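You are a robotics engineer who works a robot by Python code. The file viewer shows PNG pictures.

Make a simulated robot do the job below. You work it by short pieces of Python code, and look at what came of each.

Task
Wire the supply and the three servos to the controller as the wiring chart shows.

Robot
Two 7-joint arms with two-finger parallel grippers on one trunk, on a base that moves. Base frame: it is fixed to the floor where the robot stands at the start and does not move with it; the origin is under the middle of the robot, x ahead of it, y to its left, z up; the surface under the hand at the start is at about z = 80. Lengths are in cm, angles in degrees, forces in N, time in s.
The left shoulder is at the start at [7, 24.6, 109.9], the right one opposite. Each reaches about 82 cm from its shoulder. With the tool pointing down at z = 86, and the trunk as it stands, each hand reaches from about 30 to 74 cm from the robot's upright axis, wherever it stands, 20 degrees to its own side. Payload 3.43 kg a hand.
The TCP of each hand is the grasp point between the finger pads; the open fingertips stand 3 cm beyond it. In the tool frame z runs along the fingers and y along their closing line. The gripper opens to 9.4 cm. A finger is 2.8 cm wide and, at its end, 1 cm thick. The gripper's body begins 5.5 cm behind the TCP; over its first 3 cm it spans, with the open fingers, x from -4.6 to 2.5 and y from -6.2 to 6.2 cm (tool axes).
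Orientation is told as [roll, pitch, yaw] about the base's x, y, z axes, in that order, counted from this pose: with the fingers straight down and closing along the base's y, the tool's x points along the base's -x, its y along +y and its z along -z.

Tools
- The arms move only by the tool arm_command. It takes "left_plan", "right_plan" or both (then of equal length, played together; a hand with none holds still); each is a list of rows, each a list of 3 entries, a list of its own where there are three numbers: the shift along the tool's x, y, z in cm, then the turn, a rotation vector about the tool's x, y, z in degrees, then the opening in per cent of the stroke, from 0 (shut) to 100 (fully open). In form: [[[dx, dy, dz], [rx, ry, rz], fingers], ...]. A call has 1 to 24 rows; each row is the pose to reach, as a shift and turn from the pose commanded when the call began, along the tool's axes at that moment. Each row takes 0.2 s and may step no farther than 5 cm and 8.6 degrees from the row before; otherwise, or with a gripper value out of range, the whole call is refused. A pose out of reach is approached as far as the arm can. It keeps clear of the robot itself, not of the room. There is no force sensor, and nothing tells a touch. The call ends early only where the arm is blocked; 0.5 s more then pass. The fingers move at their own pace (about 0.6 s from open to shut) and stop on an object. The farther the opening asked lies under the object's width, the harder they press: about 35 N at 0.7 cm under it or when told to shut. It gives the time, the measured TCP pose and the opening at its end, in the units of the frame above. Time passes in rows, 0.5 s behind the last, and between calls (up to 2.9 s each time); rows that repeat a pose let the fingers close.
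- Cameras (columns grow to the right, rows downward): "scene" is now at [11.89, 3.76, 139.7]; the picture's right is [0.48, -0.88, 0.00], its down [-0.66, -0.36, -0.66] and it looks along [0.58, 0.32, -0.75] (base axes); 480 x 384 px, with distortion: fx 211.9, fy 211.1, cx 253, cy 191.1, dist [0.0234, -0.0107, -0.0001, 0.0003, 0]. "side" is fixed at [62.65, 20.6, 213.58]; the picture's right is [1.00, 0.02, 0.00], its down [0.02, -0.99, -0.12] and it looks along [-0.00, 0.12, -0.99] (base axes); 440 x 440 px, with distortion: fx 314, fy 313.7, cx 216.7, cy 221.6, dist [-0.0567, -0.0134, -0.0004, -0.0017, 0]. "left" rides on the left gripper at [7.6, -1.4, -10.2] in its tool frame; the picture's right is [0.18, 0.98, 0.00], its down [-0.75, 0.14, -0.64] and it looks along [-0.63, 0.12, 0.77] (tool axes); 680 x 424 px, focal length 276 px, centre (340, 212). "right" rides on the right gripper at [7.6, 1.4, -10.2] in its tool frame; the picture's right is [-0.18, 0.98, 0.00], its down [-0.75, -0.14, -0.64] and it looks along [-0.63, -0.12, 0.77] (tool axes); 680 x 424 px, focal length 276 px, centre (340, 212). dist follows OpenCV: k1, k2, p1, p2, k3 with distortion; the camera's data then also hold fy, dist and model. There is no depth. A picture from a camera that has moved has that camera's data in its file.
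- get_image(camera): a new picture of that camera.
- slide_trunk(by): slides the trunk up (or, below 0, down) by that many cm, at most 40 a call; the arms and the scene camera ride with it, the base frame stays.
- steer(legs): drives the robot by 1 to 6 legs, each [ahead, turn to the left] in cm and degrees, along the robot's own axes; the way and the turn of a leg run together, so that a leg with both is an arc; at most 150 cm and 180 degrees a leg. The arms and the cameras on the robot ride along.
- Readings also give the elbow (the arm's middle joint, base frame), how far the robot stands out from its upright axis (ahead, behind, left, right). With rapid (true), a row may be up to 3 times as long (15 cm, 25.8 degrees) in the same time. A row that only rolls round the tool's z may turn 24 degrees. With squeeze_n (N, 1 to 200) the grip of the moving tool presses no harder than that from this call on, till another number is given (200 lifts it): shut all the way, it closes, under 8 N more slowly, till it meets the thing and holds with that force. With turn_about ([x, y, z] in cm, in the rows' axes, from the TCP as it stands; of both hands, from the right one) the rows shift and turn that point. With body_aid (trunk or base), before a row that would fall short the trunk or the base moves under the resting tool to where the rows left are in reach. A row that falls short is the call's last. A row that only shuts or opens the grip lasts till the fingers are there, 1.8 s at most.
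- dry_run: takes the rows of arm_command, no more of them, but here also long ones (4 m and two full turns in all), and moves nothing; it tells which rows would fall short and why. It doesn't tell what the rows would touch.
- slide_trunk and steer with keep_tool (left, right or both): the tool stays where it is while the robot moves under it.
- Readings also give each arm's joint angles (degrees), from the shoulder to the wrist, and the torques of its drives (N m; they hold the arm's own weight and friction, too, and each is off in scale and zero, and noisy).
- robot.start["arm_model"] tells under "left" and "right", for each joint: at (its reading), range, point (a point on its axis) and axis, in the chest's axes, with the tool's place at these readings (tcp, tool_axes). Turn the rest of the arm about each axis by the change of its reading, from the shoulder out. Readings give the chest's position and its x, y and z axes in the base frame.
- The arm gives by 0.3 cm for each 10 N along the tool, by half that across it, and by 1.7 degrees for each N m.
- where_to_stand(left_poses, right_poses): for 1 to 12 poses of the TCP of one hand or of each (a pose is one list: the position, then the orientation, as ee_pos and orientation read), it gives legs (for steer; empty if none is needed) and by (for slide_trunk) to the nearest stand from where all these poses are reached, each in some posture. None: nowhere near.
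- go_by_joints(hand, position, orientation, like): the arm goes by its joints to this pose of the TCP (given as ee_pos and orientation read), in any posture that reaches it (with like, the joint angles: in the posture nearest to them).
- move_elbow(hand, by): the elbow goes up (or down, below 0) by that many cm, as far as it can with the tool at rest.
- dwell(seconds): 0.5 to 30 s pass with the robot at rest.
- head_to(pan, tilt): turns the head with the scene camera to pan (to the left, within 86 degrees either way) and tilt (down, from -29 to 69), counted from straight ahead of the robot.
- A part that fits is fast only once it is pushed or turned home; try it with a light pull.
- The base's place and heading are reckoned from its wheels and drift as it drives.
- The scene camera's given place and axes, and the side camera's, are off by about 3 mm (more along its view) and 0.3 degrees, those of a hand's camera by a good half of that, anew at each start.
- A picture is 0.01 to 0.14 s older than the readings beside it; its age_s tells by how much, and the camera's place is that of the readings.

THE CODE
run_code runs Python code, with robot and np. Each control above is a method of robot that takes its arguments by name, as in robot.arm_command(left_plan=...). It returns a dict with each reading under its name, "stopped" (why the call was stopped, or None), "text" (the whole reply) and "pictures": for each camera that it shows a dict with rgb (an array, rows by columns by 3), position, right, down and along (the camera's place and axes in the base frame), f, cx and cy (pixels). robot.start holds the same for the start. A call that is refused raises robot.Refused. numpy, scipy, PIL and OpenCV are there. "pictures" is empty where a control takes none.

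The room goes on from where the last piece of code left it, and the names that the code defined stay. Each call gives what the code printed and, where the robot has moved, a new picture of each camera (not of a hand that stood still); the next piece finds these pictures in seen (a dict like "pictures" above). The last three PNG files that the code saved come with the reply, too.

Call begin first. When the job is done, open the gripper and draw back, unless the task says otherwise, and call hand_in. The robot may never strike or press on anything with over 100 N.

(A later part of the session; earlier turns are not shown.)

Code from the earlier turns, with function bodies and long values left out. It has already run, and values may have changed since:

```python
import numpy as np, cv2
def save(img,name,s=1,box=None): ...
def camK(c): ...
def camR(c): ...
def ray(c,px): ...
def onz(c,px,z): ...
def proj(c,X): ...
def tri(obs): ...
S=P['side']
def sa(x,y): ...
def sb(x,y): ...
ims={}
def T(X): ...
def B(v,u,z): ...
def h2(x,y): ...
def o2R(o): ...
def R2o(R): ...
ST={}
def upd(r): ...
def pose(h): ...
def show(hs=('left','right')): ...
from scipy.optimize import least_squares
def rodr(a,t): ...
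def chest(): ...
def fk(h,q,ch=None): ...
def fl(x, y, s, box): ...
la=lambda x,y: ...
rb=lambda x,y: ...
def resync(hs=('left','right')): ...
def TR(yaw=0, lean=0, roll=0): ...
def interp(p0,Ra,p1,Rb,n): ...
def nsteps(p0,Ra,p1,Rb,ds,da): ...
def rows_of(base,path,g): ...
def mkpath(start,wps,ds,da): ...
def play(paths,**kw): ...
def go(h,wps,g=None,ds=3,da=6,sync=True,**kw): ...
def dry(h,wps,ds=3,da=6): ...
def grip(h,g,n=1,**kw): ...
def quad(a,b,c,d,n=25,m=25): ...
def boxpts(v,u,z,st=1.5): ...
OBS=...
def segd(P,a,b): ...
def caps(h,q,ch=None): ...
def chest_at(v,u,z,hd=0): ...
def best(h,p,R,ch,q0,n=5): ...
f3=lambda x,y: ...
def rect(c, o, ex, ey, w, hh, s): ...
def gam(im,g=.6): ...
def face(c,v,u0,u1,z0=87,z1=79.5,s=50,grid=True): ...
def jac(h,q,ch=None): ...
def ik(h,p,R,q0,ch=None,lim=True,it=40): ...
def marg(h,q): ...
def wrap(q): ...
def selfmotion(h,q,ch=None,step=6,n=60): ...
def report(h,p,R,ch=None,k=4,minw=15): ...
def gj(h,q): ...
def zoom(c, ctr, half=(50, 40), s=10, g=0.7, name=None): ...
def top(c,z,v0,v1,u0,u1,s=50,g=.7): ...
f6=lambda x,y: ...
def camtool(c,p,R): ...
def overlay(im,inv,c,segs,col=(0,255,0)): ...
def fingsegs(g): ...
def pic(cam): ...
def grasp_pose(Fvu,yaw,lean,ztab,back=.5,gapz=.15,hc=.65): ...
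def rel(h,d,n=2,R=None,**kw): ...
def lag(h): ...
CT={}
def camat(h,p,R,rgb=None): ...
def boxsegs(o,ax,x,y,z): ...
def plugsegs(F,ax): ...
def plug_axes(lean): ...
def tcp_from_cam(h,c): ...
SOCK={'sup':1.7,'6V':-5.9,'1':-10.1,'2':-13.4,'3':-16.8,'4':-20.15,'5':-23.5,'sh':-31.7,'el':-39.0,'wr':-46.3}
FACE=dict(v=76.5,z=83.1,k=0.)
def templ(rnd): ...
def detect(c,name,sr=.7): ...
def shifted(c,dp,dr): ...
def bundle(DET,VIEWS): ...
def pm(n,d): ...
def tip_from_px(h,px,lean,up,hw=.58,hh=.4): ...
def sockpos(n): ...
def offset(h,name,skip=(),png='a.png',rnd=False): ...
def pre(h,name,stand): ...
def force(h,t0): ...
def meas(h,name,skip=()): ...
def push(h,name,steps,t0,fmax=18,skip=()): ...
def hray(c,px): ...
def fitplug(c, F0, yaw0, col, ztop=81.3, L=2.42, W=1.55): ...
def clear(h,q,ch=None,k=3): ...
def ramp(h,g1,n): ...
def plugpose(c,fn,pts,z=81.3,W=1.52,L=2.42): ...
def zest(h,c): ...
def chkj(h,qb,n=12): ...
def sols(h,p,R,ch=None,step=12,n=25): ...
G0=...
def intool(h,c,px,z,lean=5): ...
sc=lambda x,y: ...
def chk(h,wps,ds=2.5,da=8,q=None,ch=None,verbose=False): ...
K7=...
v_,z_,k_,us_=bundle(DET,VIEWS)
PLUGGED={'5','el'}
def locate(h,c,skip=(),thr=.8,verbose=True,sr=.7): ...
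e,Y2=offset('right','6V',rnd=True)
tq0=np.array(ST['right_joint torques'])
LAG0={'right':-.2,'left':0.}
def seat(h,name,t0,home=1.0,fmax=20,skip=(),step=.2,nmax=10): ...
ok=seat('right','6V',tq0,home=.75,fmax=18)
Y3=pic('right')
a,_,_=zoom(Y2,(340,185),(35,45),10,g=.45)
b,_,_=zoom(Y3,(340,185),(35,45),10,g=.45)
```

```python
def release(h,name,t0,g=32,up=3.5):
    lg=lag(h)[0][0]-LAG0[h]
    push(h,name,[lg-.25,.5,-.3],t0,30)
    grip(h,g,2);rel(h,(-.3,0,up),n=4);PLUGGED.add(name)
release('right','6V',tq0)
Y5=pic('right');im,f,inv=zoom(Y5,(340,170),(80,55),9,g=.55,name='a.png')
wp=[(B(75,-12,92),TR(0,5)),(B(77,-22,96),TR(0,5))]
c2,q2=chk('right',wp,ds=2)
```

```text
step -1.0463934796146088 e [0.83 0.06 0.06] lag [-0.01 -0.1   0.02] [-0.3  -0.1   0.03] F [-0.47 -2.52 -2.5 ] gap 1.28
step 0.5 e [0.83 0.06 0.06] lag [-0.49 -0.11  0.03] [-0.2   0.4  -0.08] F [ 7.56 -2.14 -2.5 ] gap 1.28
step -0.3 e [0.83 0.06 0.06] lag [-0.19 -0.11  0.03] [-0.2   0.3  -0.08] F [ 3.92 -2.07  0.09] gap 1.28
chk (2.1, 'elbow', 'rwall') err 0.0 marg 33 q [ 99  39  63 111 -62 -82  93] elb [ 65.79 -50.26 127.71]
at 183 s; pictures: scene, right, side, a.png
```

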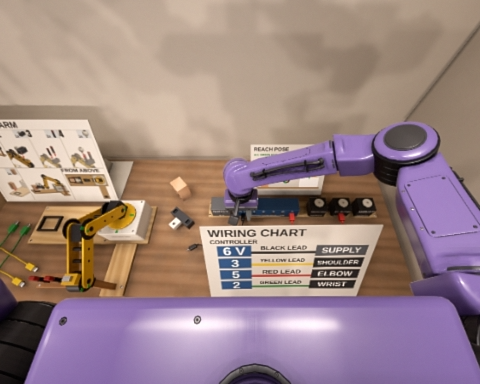

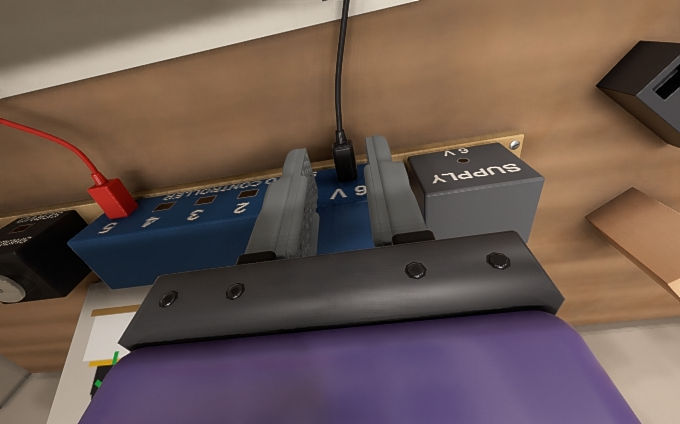

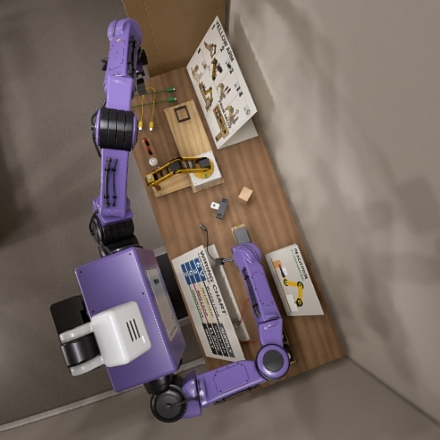

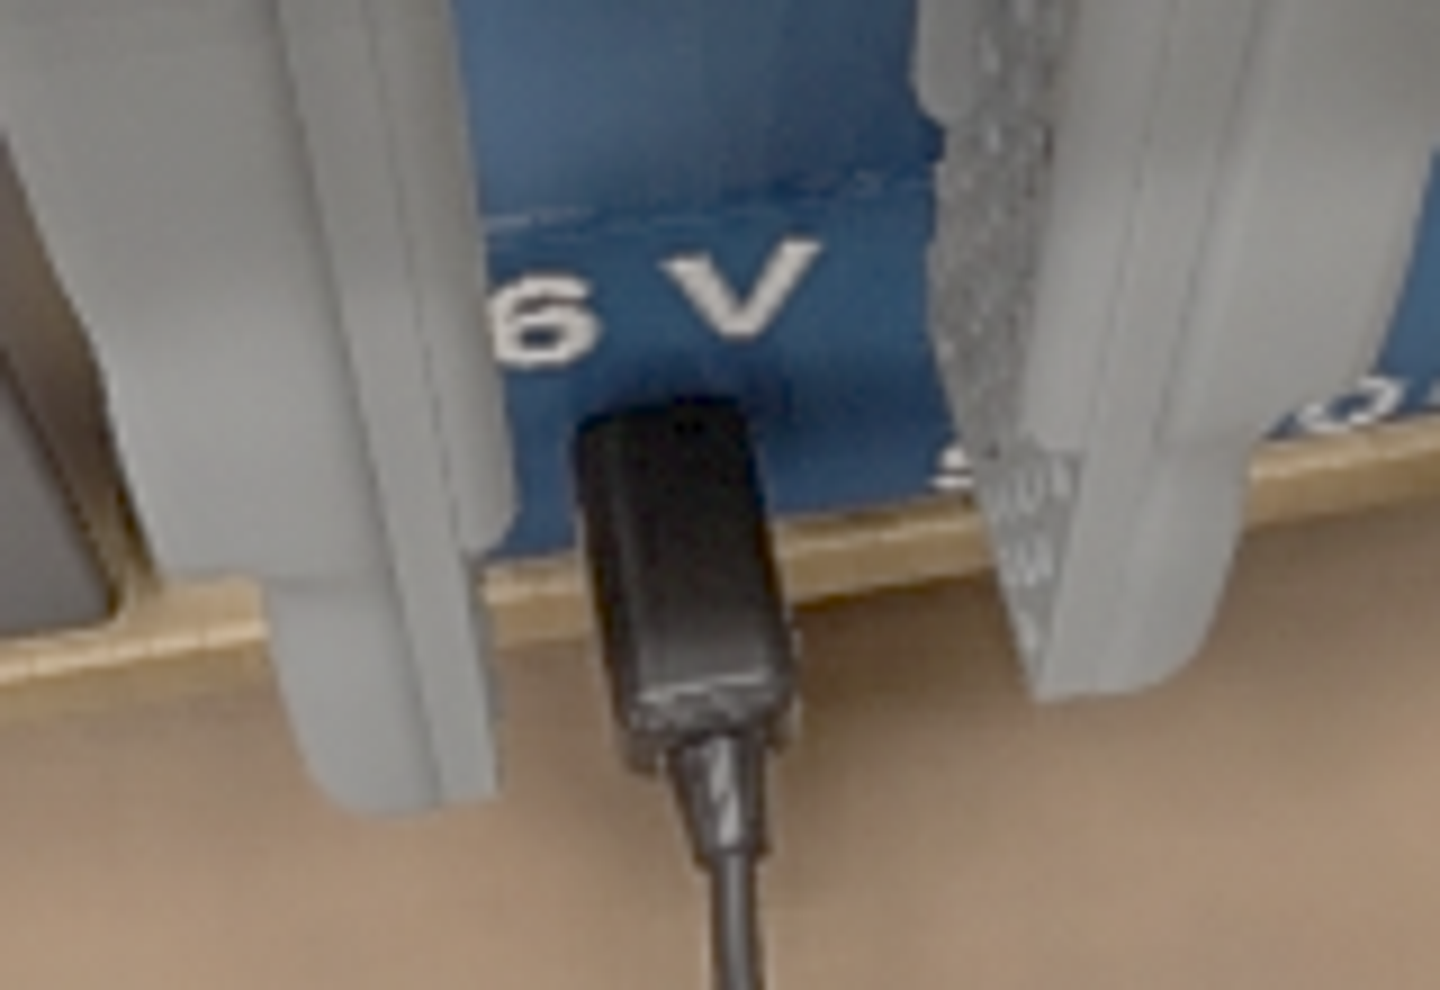

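```python
go('right',[(B(76,-10,93),TR(0,5))],sync=False,ds=1.5)
r=upd(robot.move_elbow(hand='right',by=12));show(['right'])
wp=[(B(78,-24,98),TR(0,5))]
c2,q2=chk('right',wp,ds=2)
if c2>3: go('right',wp,sync=False,ds=2);show(['right'])
c=pic('scene');save(top(c,80.7,55,75,22,2,40),'a.png')
_=report('left',B(63,10,83.3),TR(110,5),k=4)
wpL=[(B(72,45,116),TR(10,5)),(B(76,22,114),TR(60,5)),(B(72,17,105),TR(90,5)),(B(64,17,95),TR(110,5)),(B(63,13,88),TR(110,5)),(B(63,10,83.3),TR(110,5))]
c2,q2=chk('left',wpL,ds=4,da=15,verbose=True)
```

```text
right vuz [75.8  -9.97 93.04] ori [0.2 5.3 0.1] gap 3.0 elb [ 68.11 -30.11 136.76] q [118.8  -4.3  37.6  98.5 -34.  -47.2  77. ]
base [ 34.05  -9.8  125.08] 0.40000000000000213 t 186.1 stopped None
chk (3.9, 'cam', 'chart') err 0.0 marg 21 q [130  18  29 111 -37 -51  65] elb [ 64.73 -41.87 141.12]
right vuz [ 77.87 -24.07  97.99] ori [0.  5.1 0. ] gap 3.0 elb [ 64.72 -41.97 141.14] q [130.   18.2  29.2 111.6 -37.4 -51.2  65.4]
base [ 34.05  -9.8  125.08] 0.40000000000000213 t 188.3 stopped None
    [(2.9, 'wrist', 'chart'), (3.9, 'fore', 'chart')] [114  14  11 132  23  25  67] [ 68.53  21.21 133.81] m 12
    [(2.9, 'wrist', 'chart'), (3.9, 'fore', 'chart')] [108  34  20 132  37  39  31] [ 65.65  30.37 129.87] m 12
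    [(2.9, 'wrist', 'chart'), (3.9, 'fore', 'chart')] [116   0   6 132  -2  21 105] [ 68.85  14.43 135.07] m 12
    [(2.9, 'wrist', 'chart'), (3.9, 'fore', 'chart')] [ 114   13   10  132 -145  -25  -99] [ 68.58  20.88 133.9 ] m 12
[ 63.52  60.03 116.08] [149  25 -65  79  38 -81 -48] [ 55.62  29.72 145.74] (17.6, 'upper', 'toy')
[ 65.22  57.02 116.07] [148  20 -63  84  39 -79 -45] [ 56.45  27.41 146.68] (17.6, 'upper', 'toy')
[ 66.91  54.02 116.05] [148  16 -61  89  40 -78 -42] [ 57.15  25.11 147.38] (17.3, 'body2', 'toy')
[ 68.61  51.01 116.03] [148  11 -59  93  42 -77 -38] [ 57.74  22.85 147.89] (16.0, 'body2', 'toy')
[ 70.3   48.01 116.02] [147   7 -56  96  43 -77 -34] [ 58.2   20.63 148.22] (15.1, 'body2', 'toy')
[ 72.  45. 116.] [147   2 -53  99  45 -77 -30] [ 58.56  18.47 148.4 ] (14.7, 'body2', 'toy')
[ 72.67  41.17 115.67] [148  -3 -51 104  49 -76 -21] [ 58.64  15.47 148.62] (14.3, 'body2', 'toy')
[ 73.33  37.33 115.33] [148  -9 -49 108  52 -76 -11] [ 58.47  12.5  148.63] (14.0, 'body2', 'toy')
[ 74.   33.5 115. ] [149 -15 -46 112  56 -77  -1] [ 58.06   9.6  148.45] (13.6, 'body2', 'toy')
[ 74.67  29.67 114.67] [150 -20 -43 115  60 -77  10] [ 57.41   6.8  148.11] (13.3, 'body2', 'toy')
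[ 75.33  25.83 114.33] [156 -20 -33 117  56 -73  24] [ 55.2    6.7  149.46] (13.0, 'body2', 'toy')
[ 76.  22. 114.] [160 -19 -25 119  53 -70  39] [ 53.56   6.51 150.24] (12.6, 'body2', 'toy')
[ 74.67  20.33 111.  ] [159 -22 -23 124  57 -64  44] [ 53.8    5.15 149.63] (9.8, 'body2', 'toy')
[ 73.33  18.67 108.  ] [159 -22 -19 129  58 -56  50] [ 53.97   5.11 149.53] (7.6, 'body2', 'toy')
[ 72.  17. 105.] [158 -21 -14 133  61 -48  55] [ 54.55   5.11 149.22] (6.6, 'body2', 'toy')
[ 70.   17.  102.5] [156 -19 -13 137  65 -41  52] [ 55.52   5.88 148.98] (4.8, 'body2', 'toy')
[ 68.  17. 100.] [153 -16 -12 140  70 -32  47] [ 56.87   7.48 148.69] (3.5, 'body2', 'toy')
[66.  17.  97.5] [149 -10 -10 143  76 -22  38] [ 58.58  10.57 148.28] (3.2, 'body2', 'toy')
[64. 17. 95.] [145   5  -8 143  76  -7  28] [ 60.5   17.77 146.95] (3.0, 'body2', 'toy')
[63.67 15.67 92.67] [141  26  -2 143  62  17  22] [ 60.21  27.54 143.43] (4.2, 'body2', 'toy')
[63.33 14.33 90.33] [133  31   4 141  52  25  26] [ 61.69  29.74 139.84] (5.5, 'body2', 'toy')
[63. 13. 88.] [124  34   9 139  44  31  29] [ 63.24  30.5  136.48] (5.6, 'wrist', 'chart')
[63.   11.5  85.65] [116  33  14 136  40  35  32] [ 64.81  30.18 133.37] (4.1, 'wrist', 'chart')
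[63.  10.  83.3] [109  32  18 132  36  37  35] [ 66.15  29.36 130.47] (2.9, 'wrist', 'chart')
chk (2.9, 'wrist', 'chart') err 0.84 marg 1 q [109  32  18 132  36  37  35] elb [ 66.15  29.36 130.47]
at 188 s; pictures: scene, right, side, a.png
```

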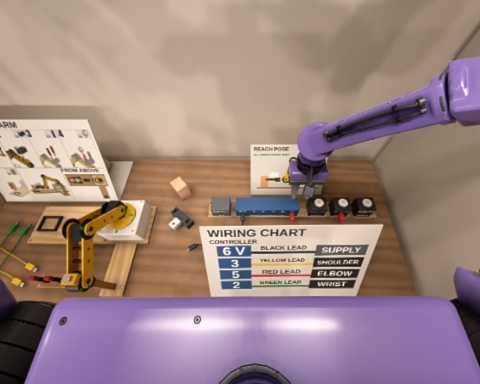

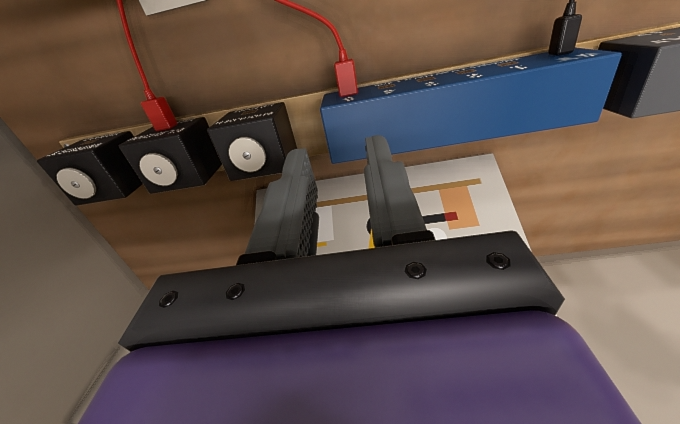

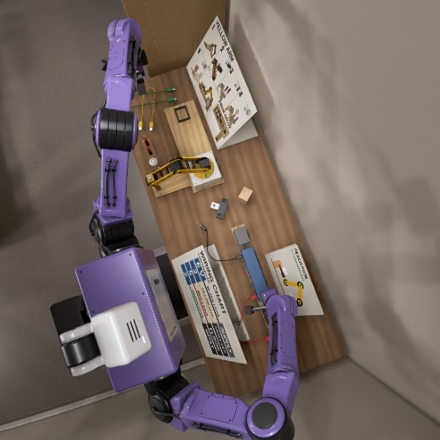

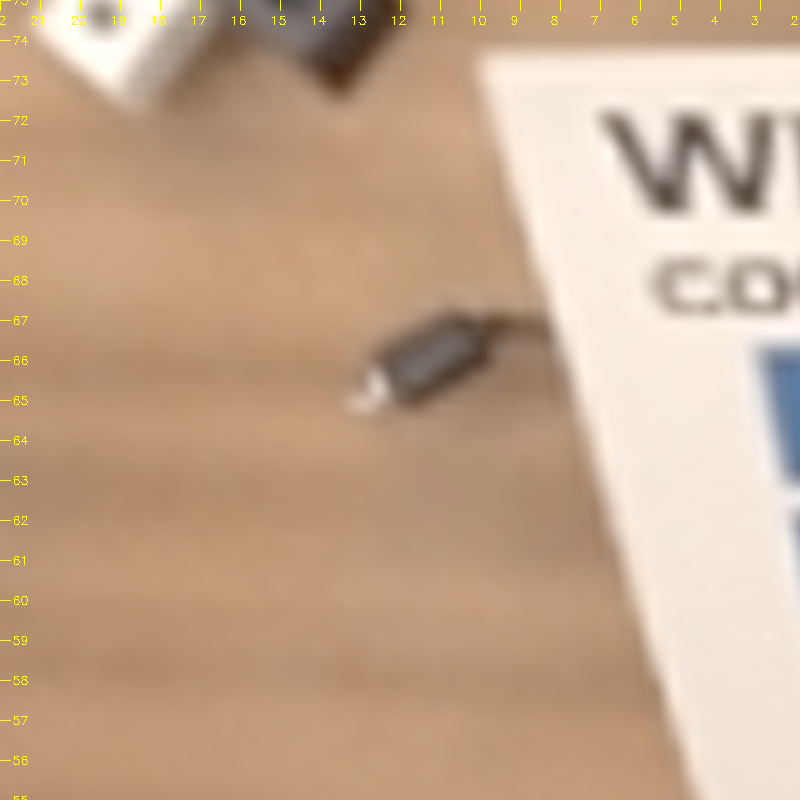

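```python
wpL=[(B(74,45,115),TR(5,5)),(B(80,24,113),TR(30,5)),(B(79,17,104),TR(60,5)),(B(75,15,94),TR(90,5)),(B(70,14,89),TR(115,5)),(B(66,11,87),TR(122,5)),(B(65.3,9.7,83.3),TR(122,5))]
c2,q2=chk('left',wpL,ds=5,da=20,verbose=True)
c3,q3=chk('left',[(B(66,10,87),TR(122,5)),(B(69,7,88),TR(60,5)),(B(72.5,1.6,85.8),TR(0,5))],q=q2,ds=5,da=20,verbose=True)
print(dry('left',wpL)['text'])
```

```text
[ 64.26  59.43 115.88] [148  25 -64  80  38 -80 -48] [ 55.93  29.33 145.8 ] (17.6, 'upper', 'toy')
[ 66.69  55.82 115.66] [147  19 -61  85  39 -78 -45] [ 57.02  26.67 146.69] (17.6, 'upper', 'toy')
[ 69.13  52.21 115.44] [147  14 -58  90  40 -77 -41] [ 57.95  24.07 147.26] (15.9, 'body2', 'toy')
[ 71.56  48.61 115.22] [146   9 -54  93  42 -76 -37] [ 58.73  21.56 147.57] (14.4, 'body2', 'toy')
[ 74.  45. 115.] [145   4 -51  95  44 -76 -32] [ 59.39  19.17 147.65] (13.7, 'body2', 'toy')
[ 75.2  40.8 114.6] [146  -2 -48 100  47 -75 -25] [ 59.54  16.15 147.9 ] (13.3, 'body2', 'toy')
[ 76.4  36.6 114.2] [146  -7 -45 103  50 -75 -18] [ 59.5   13.23 147.92] (12.8, 'body2', 'toy')
[ 77.6  32.4 113.8] [146 -13 -41 106  54 -75  -9] [ 59.27  10.45 147.73] (12.4, 'body2', 'toy')
[ 78.8  28.2 113.4] [147 -18 -37 107  57 -75  -1] [ 58.89   7.85 147.36] (12.1, 'body2', 'toy')
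[ 80.  24. 113.] [147 -22 -33 108  61 -76   8] [ 58.42   5.46 146.85] (11.7, 'body2', 'toy')
[ 79.67  21.67 110.  ] [148 -22 -28 111  60 -69  18] [ 58.43   5.34 146.78] (8.7, 'body2', 'toy')
[ 79.33  19.33 107.  ] [147 -22 -23 114  60 -62  26] [ 58.75   5.2  146.47] (6.0, 'body2', 'toy')
[ 79.  17. 104.] [145 -22 -18 115  60 -56  35] [ 59.33   5.05 145.92] (4.6, 'body2', 'toy')
[ 77.67  16.33 100.67] [142 -22 -16 118  65 -49  38] [ 60.38   4.82 144.86] (3.8, 'body2', 'toy')
[76.33 15.67 97.33] [139 -21 -14 121  70 -42  41] [ 61.63   4.96 143.66] (4.9, 'body2', 'toy')
[75. 15. 94.] [135 -20 -12 122  75 -35  42] [ 63.08   5.58 142.3 ] (6.2, 'body2', 'toy')
[72.5 14.5 91.5] [132 -16  -9 126  84 -26  40] [ 64.08   7.11 141.76] (5.7, 'wrist', 'toy')
[70. 14. 89.] [129 -10  -4 129 102 -16  26] [ 65.52  10.26 140.88] (5.6, 'body2', 'toy')
[68.  12.5 88. ] [128 -12  -2 131 122 -17  13] [ 65.73   8.88 140.09] (5.8, 'wrist', 'chart')
[66. 11. 87.] [126 -19   0 133 135 -22  13] [ 65.42   5.47 138.79] (3.9, 'wrist', 'chart')
[65.3  9.7 83.3] [118 -18   1 129 151 -22  -2] [ 67.19   5.66 135.25] (2.3, 'fore', 'chart')
chk (2.3, 'fore', 'chart') err 0.0 marg 1 q [118 -18   1 129 151 -22  -2] elb [ 67.19   5.66 135.25]
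[66. 10. 87.] [126 -14   3 133 145 -17  -2] [ 65.92   7.83 139.31] (2.9, 'wrist', 'chart')
[66.75  9.25 87.25] [127 -13   4 131 134 -14  -8] [ 65.81   8.15 139.65] (2.7, 'wrist', 'chart')
[67.5  8.5 87.5] [127 -11   5 129 121  -9 -14] [ 65.9    9.26 139.97] (2.6, 'wrist', 'chart')
[68.25  7.75 87.75] [127  -3   9 127 105   0 -22] [ 66.42  12.83 140.01] (2.7, 'wrist', 'chart')
[69.  7. 88.] [123  11  16 125  94  18 -43] [ 66.91  19.7  138.43] (2.8, 'wrist', 'chart')
[70.17  5.2  87.27] [119  12  21 120  98  25 -69] [ 67.73  19.97 136.63] (3.3, 'wrist', 'chart')
[71.33  3.4  86.53] [115  12  25 115  99  31 -93] [ 68.5   19.41 134.96] (4.2, 'cam', 'chart')
[72.5  1.6 85.8] [ 112   10   28  110   99   36 -114] [ 69.17  18.29 133.45] (3.6, 'body2', 'boxes')
chk (2.6, 'wrist', 'chart') err 0.01 marg 9 q [ 112   10   28  110   99   36 -114] elb [ 69.17  18.29 133.45]
every row is in reach
at 188 s; pictures: scene, side
```

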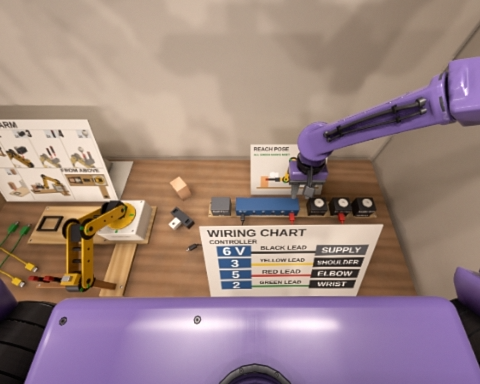

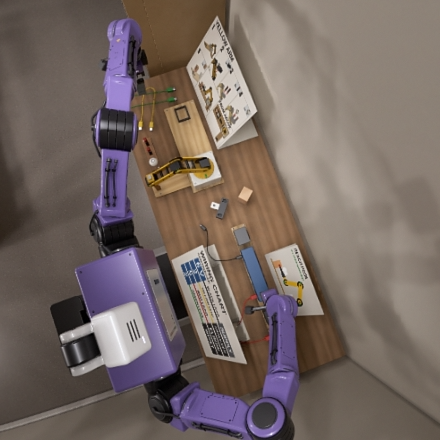

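```python
Ls=robot.start['pictures']['left']
print('chart TL',T(tri([(K7_:=K7,(0,0))][:0]+[(ims[(20,65)],h2(468,191)),(S,sa(410,982))])[0]))
for p,y in [(B(78,18,106),60),(B(76,17,100),80),(B(72,15,92),110)]:
    print(T(p),y)
    res=[q for q in sols('left',p,TR(y,8)) if q[5]>15 and marg('left',q)>10]
    res.sort(key=lambda q:q[1])
    for q in res[::max(1,len(res)//7)]: print('  ',np.round(q).astype(int),T(fk('left',q)[2][3]),clear('left',q,k=1))
```

```text
chart TL [ 62.79   2.89 108.07]
[ 78.  18. 106.] 60
   [ 155   19    0  116  151   50 -129] [ 55.9   24.29 148.56] [(5.4, 'body2', 'toy')]
   [ 153   35    9  116  125   58 -114] [ 54.88  31.17 145.13] [(5.4, 'body2', 'toy')]
   [ 147   52   22  116  102   72 -106] [ 54.01  36.93 139.32] [(5.4, 'body2', 'toy')]
   [ 133   64   41  116   85   87 -105] [ 53.51  40.1  133.14] [(5.4, 'body2', 'toy')]
   [  54   67  130  116   46  123 -118] [ 53.32  40.69 118.86] [(4.9, 'elbow', 'toy')]
   [ 112   70   65  116   73   98 -107] [ 53.31  41.21 128.56] [(5.4, 'body2', 'toy')]
   [  75   71  106  116   58  112 -112] [ 53.25  41.36 122.76] [(5.4, 'body2', 'toy')]
   [  90   72   90  116   64  106 -110] [ 53.25  41.47 125.03] [(5.4, 'body2', 'toy')]
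[ 76.  17. 100.] 80
   [ 145  -11  -13  122 -146   41 -155] [ 60.39  10.1  146.73] [(3.2, 'body2', 'toy')]
   [148  27   3 122 138  37 -92] [ 57.77  27.68 145.53] [(3.2, 'body2', 'toy')]
   [146  42  11 122 112  48 -79] [ 56.24  33.74 141.61] [(3.2, 'body2', 'toy')]
   [138  58  24 122  90  64 -75] [ 54.43  38.79 135.39] [(3.2, 'body2', 'toy')]
   [ 38  69 135 122  45 110 -90] [ 50.77  41.15 116.79] [(2.8, 'elbow', 'toy')]
   [114  71  53 122  72  82 -78] [ 52.76  41.5  128.15] [(3.2, 'body2', 'toy')]
   [ 60  74 111 122  55 100 -85] [ 51.36  41.85 120.64] [(3.2, 'body2', 'toy')]
   [ 91  74  78 122  64  90 -80] [ 52.08  41.95 124.68] [(3.2, 'body2', 'toy')]
[72. 15. 92.] 110
   [ 134  -13   -9  128 -104   27 -155] [ 64.06   8.97 142.53] [(4.5, 'body2', 'toy')]
   [135  26   4 128 106  16 -20] [ 61.98  27.27 141.63] [(4.5, 'body2', 'toy')]
   [132  43  12 128  83  34 -17] [ 59.34  34.24 137.45] [(4.5, 'body2', 'toy')]
   [122  61  26 128  68  53 -24] [ 55.78  39.49 131.06] [(4.5, 'body2', 'toy')]
   [104  71  48 128  58  67 -30] [ 53.09  41.52 125.86] [(3.9, 'fore', 'toy')]
   [ 33  73 123 128  41  88 -44] [ 48.73  41.81 116.89] [(1.5, 'fore', 'toy')]
   [ 80  75  73 128  52  75 -35] [ 51.44  42.07 122.54] [(3.1, 'fore', 'toy')]
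   [ 57  75  98 128  47  81 -39] [ 50.14  42.13 119.86] [(2.4, 'fore', 'toy')]
at 188 s; pictures: none, as the robot has not moved
```

```python
OBS['cupb']=quad((40,86,80),(103,86,80),(103,86,175),(40,86,175),22,32)
c,qa=chk('left',[(B(68,45,118),TR(0,5))])
qb,e=ik('left',B(77,17,111),TR(60,8),[155,30,5,114,135,58,-118]);print(qb,e)
for s in np.linspace(0,1,11):
    q=qa+(qb-qa)*s;p,R,pts,_=fk('left',q);print(round(s,1),'tcp',T(p),'tip',T(p+3*R[:,2]),'elb',T(pts[3]),clear('left',q,k=1))
wpL=[(B(76,15,100),TR(80,8)),(B(72,14,91),TR(110,8)),(B(66,11,87),TR(122,8)),(B(65.3,9.7,83.4),TR(122,8))]
c2,q2=chk('left',wpL,q=qb,ds=5,da=20,verbose=True)
c3,q3=chk('left',[(B(66,10,87),TR(122,8)),(B(70,7,88),TR(60,8)),(B(72.5,1.6,85.8),TR(0,8))],q=q2,ds=5,da=20,verbose=True)
```

```text
chk (16.6, 'body2', 'toy') err 0.0 marg 17 q [153   0 -56 105  41 -76 -42] elb [ 55.9   17.42 150.26]
[ 162.43   28.79    6.19  118.12  134.7    62.56 -119.84] 0.0031411902577925107
0.0 tcp [ 68.  45. 118.] tip [ 67.74  45.   115.01] elb [ 55.9   17.42 150.26] [(16.7, 'body2', 'toy')]
0.1 tcp [ 74.84  43.22 115.42] tip [ 75.4   43.16 112.47] elb [ 55.67  18.67 150.23] [(14.2, 'body1', 'toy')]
0.2 tcp [ 80.67  41.58 114.32] tip [ 81.91  41.55 111.59] elb [ 55.4   19.88 150.16] [(12.4, 'body1', 'toy')]
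0.3 tcp [ 85.08  40.29 114.02] tip [ 86.78  40.4  111.55] elb [ 55.1   21.06 150.07] [(10.1, 'cam', 'toy')]
0.4 tcp [ 87.87  39.24 113.82] tip [ 89.81  39.59 111.55] elb [ 54.76  22.2  149.94] [(8.6, 'cam', 'toy')]
0.5 tcp [ 89.05  38.05 113.24] tip [ 91.    38.65 111.04] elb [ 54.39  23.32 149.78] [(7.8, 'cam', 'toy')]
0.6 tcp [ 88.77  36.19 112.15] tip [ 90.53  36.97 109.86] elb [ 53.98  24.4  149.59] [(7.5, 'cam', 'toy')]
0.7 tcp [ 87.22  33.21 110.79] tip [ 88.64  34.   108.27] elb [ 53.54  25.46 149.37] [(7.4, 'body1', 'toy')]
0.8 tcp [ 84.62  28.87 109.7 ] tip [ 85.57  29.46 106.92] elb [ 53.06  26.5  149.13] [(7.2, 'body1', 'toy')]
0.9 tcp [ 81.15  23.31 109.56] tip [ 81.56  23.49 106.6 ] elb [ 52.55  27.51 148.85] [(8.3, 'body1', 'toy')]
1.0 tcp [ 77.  17. 111.] tip [ 76.79  16.64 108.03] elb [ 52.01  28.51 148.54] [(10.3, 'body2', 'toy')]
[ 76.67  16.33 107.33] [ 158   28    6  120  137   54 -110] [ 53.86  28.   147.92] (7.5, 'body2', 'toy')
[ 76.33  15.67 103.67] [ 153   26    5  122  139   44 -100] [ 56.05  27.21 147.06] (5.6, 'body2', 'toy')
[ 76.  15. 100.] [147  23   5 122 141  35 -90] [ 58.48  26.11 145.88] (5.1, 'body2', 'toy')
[74.  14.5 95.5] [141  19   3 126 146  20 -72] [ 61.05  23.92 144.65] (6.0, 'body2', 'toy')
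[72. 14. 91.] [133  13   1 127 155   5 -56] [ 64.1   21.07 142.35] (5.2, 'wrist', 'toy')
[69.  12.5 89. ] [130   7   2 131 162  -6 -47] [ 65.55  18.13 141.16] (6.3, 'wrist', 'toy')
[66. 11. 87.] [125  -2   3 134 163 -17 -30] [ 66.89  13.97 139.31] (4.6, 'wrist', 'chart')
[65.3  9.7 83.4] [117  -8   3 130 163 -23 -22] [ 68.35  10.49 135.48] (3.7, 'wrist', 'chart')
chk (3.7, 'wrist', 'chart') err 0.01 marg 1 q [117  -8   3 130 163 -23 -22] elb [ 68.35  10.49 135.48]
[66. 10. 87.] [125  -5   4 134 159 -17 -23] [ 66.73  11.96 139.33] (3.6, 'wrist', 'chart')
[67.    9.25 87.25] [126  -4   5 131 148 -12 -30] [ 66.61  12.56 139.64] (3.6, 'wrist', 'chart')
[68.   8.5 87.5] [126  -1   7 129 136  -5 -38] [ 66.63  14.   139.76] (3.7, 'wrist', 'chart')
[69.    7.75 87.75] [125   5  10 126 123   4 -47] [ 66.78  16.64 139.42] (4.0, 'wrist', 'chart')
[70.  7. 88.] [123  12  15 123 113  16 -62] [ 66.9   20.   138.35] (4.5, 'wrist', 'chart')
[70.83  5.2  87.27] [118  14  21 118 108  26 -82] [ 67.72  20.97 136.14] (4.8, 'body2', 'boxes')
[71.67  3.4  86.53] [ 114   13   26  113  105   33 -102] [ 68.56  20.31 134.34] (4.1, 'body2', 'boxes')
[72.5  1.6 85.8] [ 111   11   29  108  104   39 -122] [ 69.27  18.81 132.86] (3.4, 'body2', 'boxes')
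chk (3.4, 'body2', 'boxes') err 0.01 marg 5 q [ 111   11   29  108  104   39 -122] elb [ 69.27  18.81 132.86]
at 188 s; pictures: none, as the robot has not moved
```

```python
qb,e=ik('left',B(77,17,110),TR(60,8),[152,55,22,117,100,78,-112]);print(qb,e)
for s in np.linspace(0,1,6):
    q=qa+(qb-qa)*s;p,R,pts,_=fk('left',q);print(round(s,1),'tcp',T(p),'tip',T(p+3*R[:,2]),'elb',T(pts[3]),clear('left',q,k=1))
c2,q2=chk('left',wpL,q=qb,ds=5,da=20,verbose=True)
c3,q3=chk('left',[(B(66,10,87),TR(122,8)),(B(70,7,88),TR(60,8)),(B(72.5,1.6,85.8),TR(0,8))],q=q2,ds=2.5,da=8)
```

```text
[ 152.5    53.28   23.77  118.38  101.75   79.27 -106.17] 0.00015563997355482107
0.0 tcp [ 68.  45. 118.] tip [ 67.74  45.   115.01] elb [ 55.9   17.42 150.26] [(16.7, 'body2', 'toy')]
0.2 tcp [ 79.98  40.79 110.21] tip [ 81.02  40.65 107.4 ] elb [ 56.14  22.17 149.16] [(8.5, 'body1', 'toy')]
0.4 tcp [ 87.16  36.41 106.91] tip [ 88.88  36.5  104.45] elb [ 55.9   26.57 147.51] [(3.3, 'cam', 'toy')]
0.6 tcp [ 88.46  31.8  105.25] tip [ 90.08  32.23 102.76] elb [ 55.18  30.58 145.4 ] [(1.9, 'body1', 'toy')]
0.8 tcp [ 84.57  25.11 105.39] tip [ 85.45  25.43 102.54] elb [ 53.98  34.18 142.91] [(3.1, 'body1', 'toy')]
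1.0 tcp [ 77.  17. 110.] tip [ 76.79  16.64 107.03] elb [ 52.32  37.34 140.05] [(9.4, 'body2', 'toy')]
[ 76.67  16.33 106.67] [148  53  23 120 100  72 -95] [ 53.35  37.36 139.22] (7.0, 'body2', 'toy')
[ 76.33  15.67 103.33] [144  53  23 122  98  65 -83] [ 54.62  37.15 138.4 ] (5.4, 'body2', 'toy')
[ 76.  15. 100.] [138  51  23 122  96  58 -71] [ 56.14  36.71 137.53] (5.1, 'body2', 'toy')
[74.  14.5 95.5] [134  50  20 126  89  48 -45] [ 57.43  36.38 136.47] (6.0, 'body2', 'toy')
[72. 14. 91.] [127  47  18 127  76  39 -15] [ 59.49  35.47 134.98] (5.2, 'wrist', 'toy')
[69.  12.5 89. ] [122  45  18 131  61  38   7] [ 60.75  34.82 133.89] (5.5, 'fore', 'toy')
[66. 11. 87.] [115  45  21 134  45  42  26] [ 61.73  34.78 131.44] (4.6, 'wrist', 'chart')
[65.3  9.7 83.4] [104  43  25 130  37  43  33] [ 63.6   33.57 127.92] (3.6, 'fore', 'toy')
chk (3.6, 'fore', 'toy') err 0.01 marg 10 q [104  43  25 130  37  43  33] elb [ 63.6   33.57 127.92]
chk (3.4, 'body2', 'boxes') err 0.0 marg 10 q [ 109   14   32  108   98   43 -121] elb [ 69.27  20.34 131.86]
at 188 s; pictures: none, as the robot has not moved
```

```python
go('left',[(B(68,45,118),TR(0,5))],ds=3,g=36);show(['left'])
qa=np.array(ST['left_joint angles'])
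qm=np.array([163,28.8,6.2,117,134.7,63.5,-119.8])
if chkj('left',qm)>6:
    for s in(.33,.66,1): gj('left',qa+(qm-qa)*s);show(['left'])
qb,e=ik('left',B(77,17,111),TR(60,8),[152,55,22,117,100,78,-112])
if chkj('left',qb)>6 and e<.1:
    gj('left',qb);show(['left'])
```

```text
left vuz [ 68.    45.08 118.02] ori [-0.1  5.  -0.2] gap 3.37 elb [ 55.65  17.67 150.58] q [154.1   0.4 -55.9 105.1  40.1 -75.3 -41.8]
base [ 34.05  -9.8  125.13] 0.40000000000000213 t 190.9 stopped None
chkj (8.0, 'body1', 'toy') path [[ 67.98  44.88 117.97]
 [ 84.28  40.55 114.47]
 [ 89.48  37.49 113.6 ]
 [ 84.56  28.29 110.46]]
left vuz [ 86.36  40.   114.55] ori [ -5.9 -37.4  15.3] gap 3.37 elb [ 54.07  22.61 150.36] q [158.4  11.8 -34.3 109.1  67.3 -27.3 -66.6]
base [ 34.05  -9.8  125.28] 0.40000000000000213 t 193.2 stopped None
left vuz [ 88.43  34.77 112.24] ori [-14.7 -34.6  52.5] gap 3.37 elb [ 53.18  25.49 149.45] q [160.3  20.  -14.4 113.  100.3  17.5 -92.2]
base [ 34.05  -9.8  125.25] 0.40000000000000213 t 194.8 stopped None
left vuz [ 77.65  17.3  111.97] ori [-0.6  7.3 61. ] gap 3.37 elb [ 51.58  30.21 147.91] q [ 162.6   32.6    8.5  117.1  129.    65.7 -116.5]
base [ 34.05  -9.8  125.26] 0.40000000000000213 t 196.4 stopped None
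chkj (10.3, 'body2', 'toy') path [[ 77.63  17.27 112.08]
 [ 77.13  16.73 111.52]
 [ 76.89  16.54 111.19]
 [ 76.89  16.69 111.03]]
left vuz [ 76.93  16.94 110.94] ori [ 0.1  7.9 60.1] gap 3.37 elb [ 51.91  37.48 140.17] q [ 152.9   53.9   24.9  118.3  101.    81.4 -106.4]
base [ 34.05  -9.8  125.3 ] 0.40000000000000213 t 197.8 stopped None
at 198 s; pictures: scene, left, side
```

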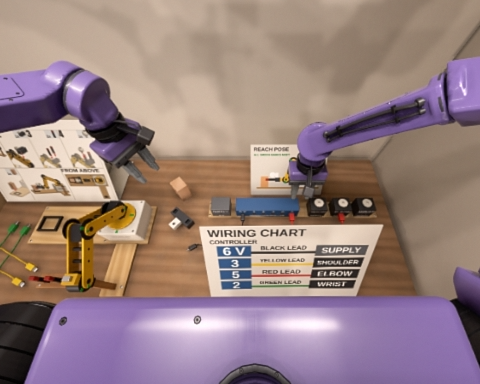

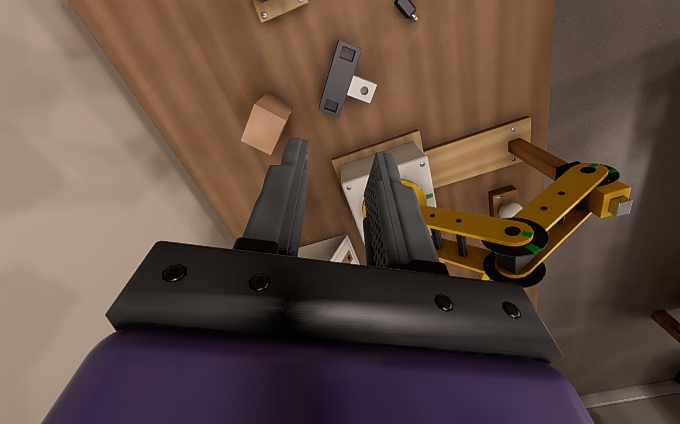

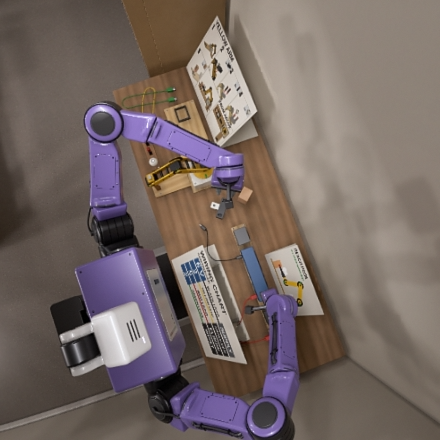

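```python
OBS['toy']=np.vstack([boxpts((42,80),(28,39),(82,106),2.5)])
OBS['block']=boxpts((82,88),(12,19),(80,88),1.5)
wp=[(B(76,15,100),TR(80,8)),(B(72,14,91.5),TR(110,8)),(B(67.5,11,87.5),TR(122,8))]
c2,q2=chk('left',wp,ds=2,da=6)
if c2>3:
    go('left',wp[:2],ds=1.5,da=4);show(['left']);print(clear('left',ST['left_joint angles']));N0=pic('left')
    go('left',wp[2:],ds=1.2,da=4,sync=False);show(['left']);print(clear('left',ST['left_joint angles']),lag('left'))
    N1=pic('left');pp=proj(N1,B(65,10.5,81))[0];im,fn1,inv=zoom(N1,pp,(60,50),10,g=.5,name='a.png')
```

```text
chk (4.9, 'wrist', 'chart') err 0.0 marg 12 q [114  48  24 132  50  43  20] elb [ 61.27  35.4  131.09]
left vuz [72.05 14.1  91.69] ori [  0.    8.1 109.8] gap 3.37 elb [ 58.45  36.78 134.31] q [126.2  50.6  20.  127.6  74.4  43.  -17. ]
base [ 34.05  -9.8  125.27] 0.40000000000000213 t 201.6 stopped None
[(6.3, 'wrist', 'toy'), (6.4, 'body2', 'toy'), (6.5, 'fore', 'toy')]
left vuz [67.58 10.93 87.51] ori [  0.2   8.2 121.7] gap 3.37 elb [ 60.75  35.89 130.53] q [113.4  48.8  24.8 132.   50.2  44.3  17.7]
base [ 34.05  -9.8  125.27] 0.40000000000000213 t 203.2 stopped None
[(5.0, 'wrist', 'chart'), (5.7, 'fore', 'toy'), (6.0, 'fore', 'chart')] (array([ 0.08, -0.07,  0.01]), array([0.27, 0.06, 0.33]))
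at 203 s; pictures: scene, left, side, a.png
```

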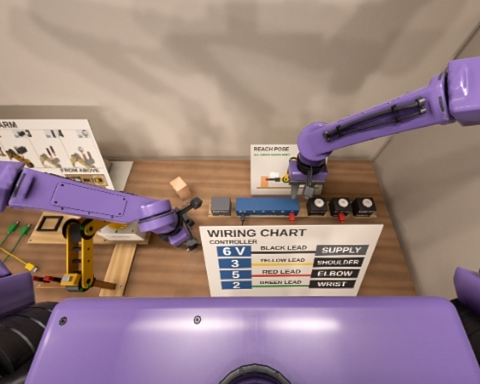

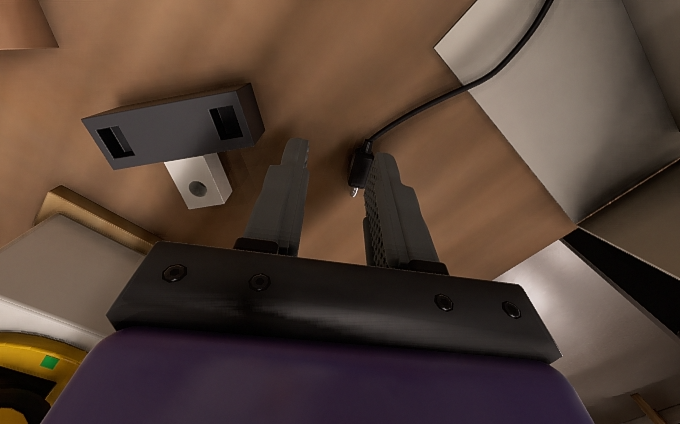

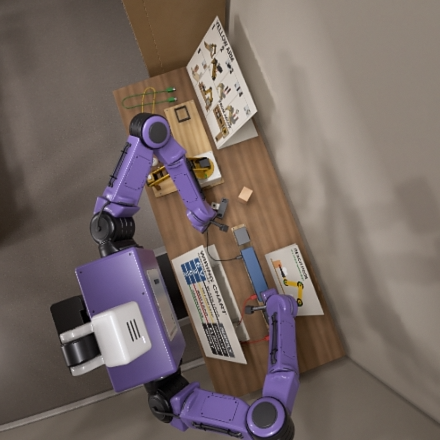

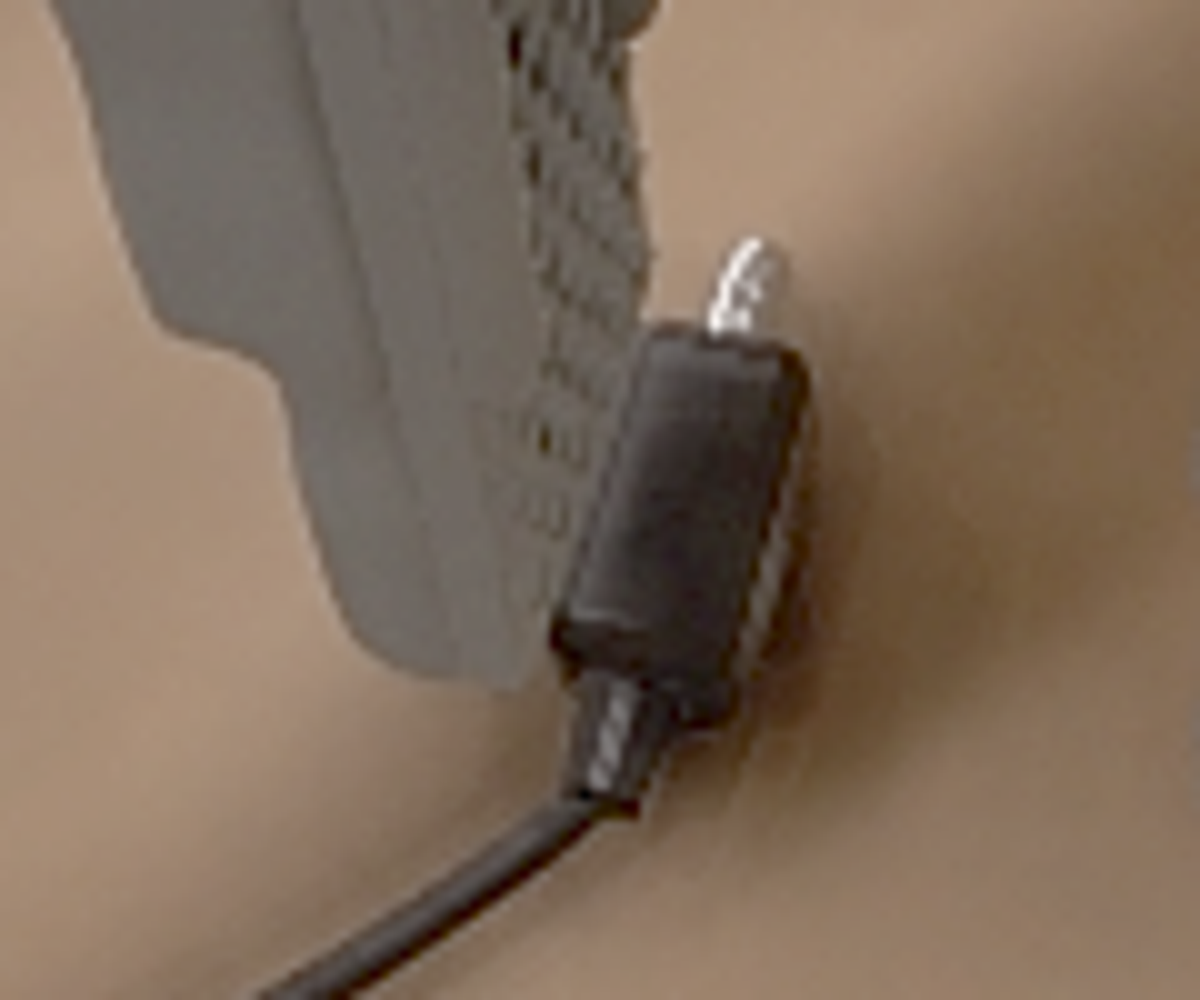

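```python
F,yw=plugpose(N1,fn1,dict(FL=(648,325),FR=(800,355),RR=(712,668),RL=(558,628)),W=1.2,L=2.3)
yw=yw%360
pg,Rg=grasp_pose(F,yw,8,80,back=.75,gapz=.15);print(T(pg))
c2,q2=chk('left',[(pg+[0,0,2.5],Rg),(pg,Rg)],ds=1,da=4)
im,f,inv=zoom(N1,(340,180),(90,60),8);save(overlay(im,inv,CT['left'],fingsegs(3.37)),'b.png')
if c2>2.5:
    go('left',[(pg+[0,0,2.5],Rg),(pg+[0,0,.5],Rg)],ds=.8,da=3,sync=False);show(['left'])
    N2=pic('left');im,fn2,inv=zoom(N2,(340,185),(60,50),10,g=.5,name='a.png');print(zest('left',N2),lag('left'))
```

```text
plug F [64.89 11.86] yaw 118.91863298769593 res 0.05721956410273421
[65.75 10.29 83.32]
chk (3.4, 'fore', 'toy') err 0.0 marg 12 q [103  46  27 129  39  43  25] elb [ 62.72  34.77 127.3 ]
left vuz [65.88 10.34 83.84] ori [  0.2   8.1 119.1] gap 3.37 elb [ 62.62  34.78 127.9 ] q [104.2  46.4  26.6 129.4  40.6  43.2  23.6]
base [ 34.05  -9.8  125.26] 0.40000000000000213 t 205.0 stopped None
[83.84 83.96 83.99] (array([0.13, 0.04, 0.02]), array([ 0.18,  0.12, -0.15]))
at 205 s; pictures: scene, left, side, b.png, a.png
```

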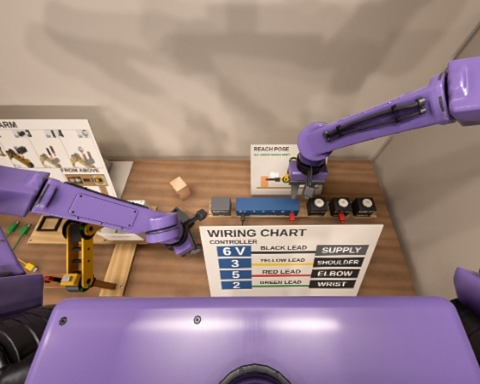

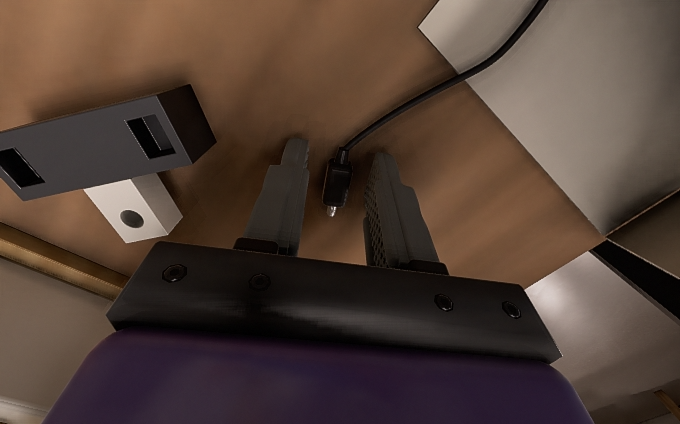

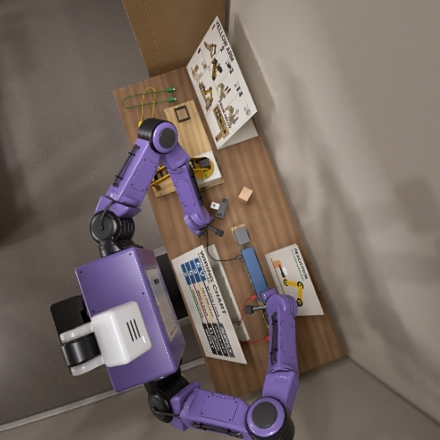

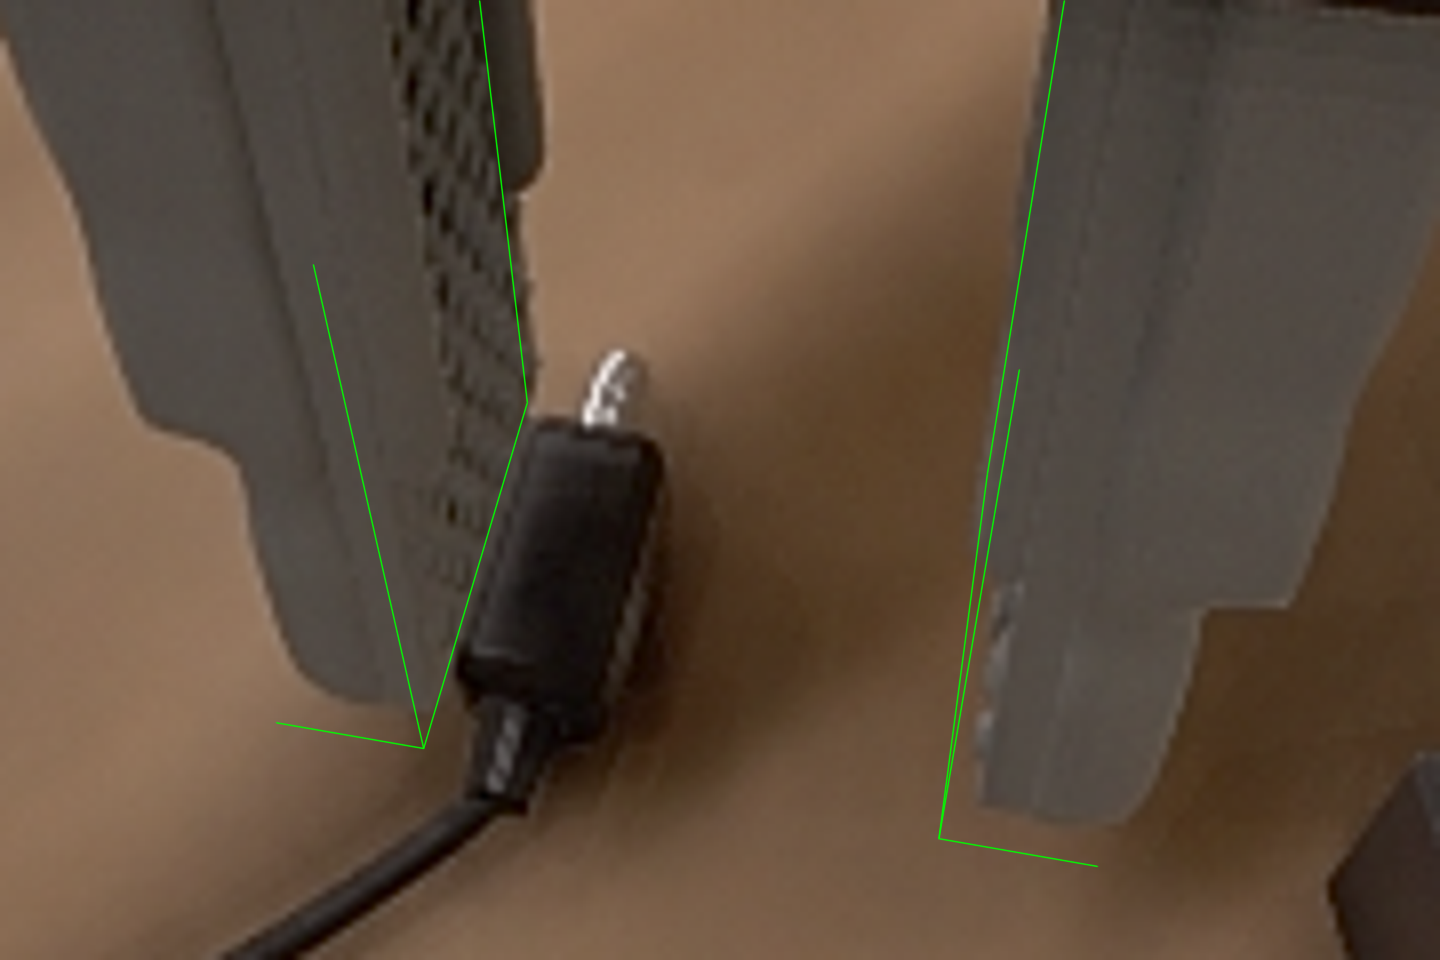

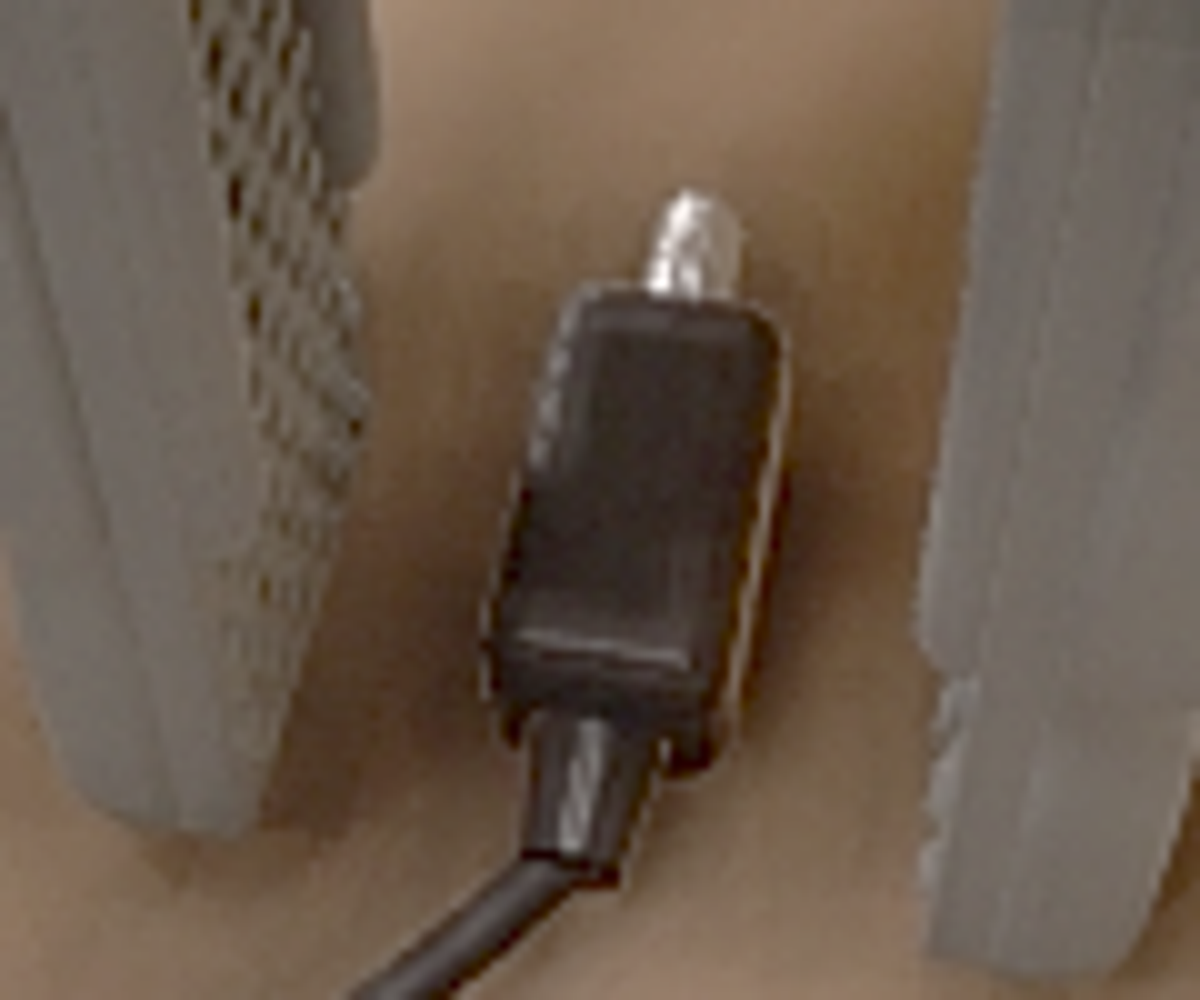

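```python
im,fg0,inv=zoom(G0,(340,170),(130,60),6,g=.6);save(overlay(im,inv,CT['left'],fingsegs(9.38)),'a.png')
```

```text
at 205 s; pictures: a.png
```

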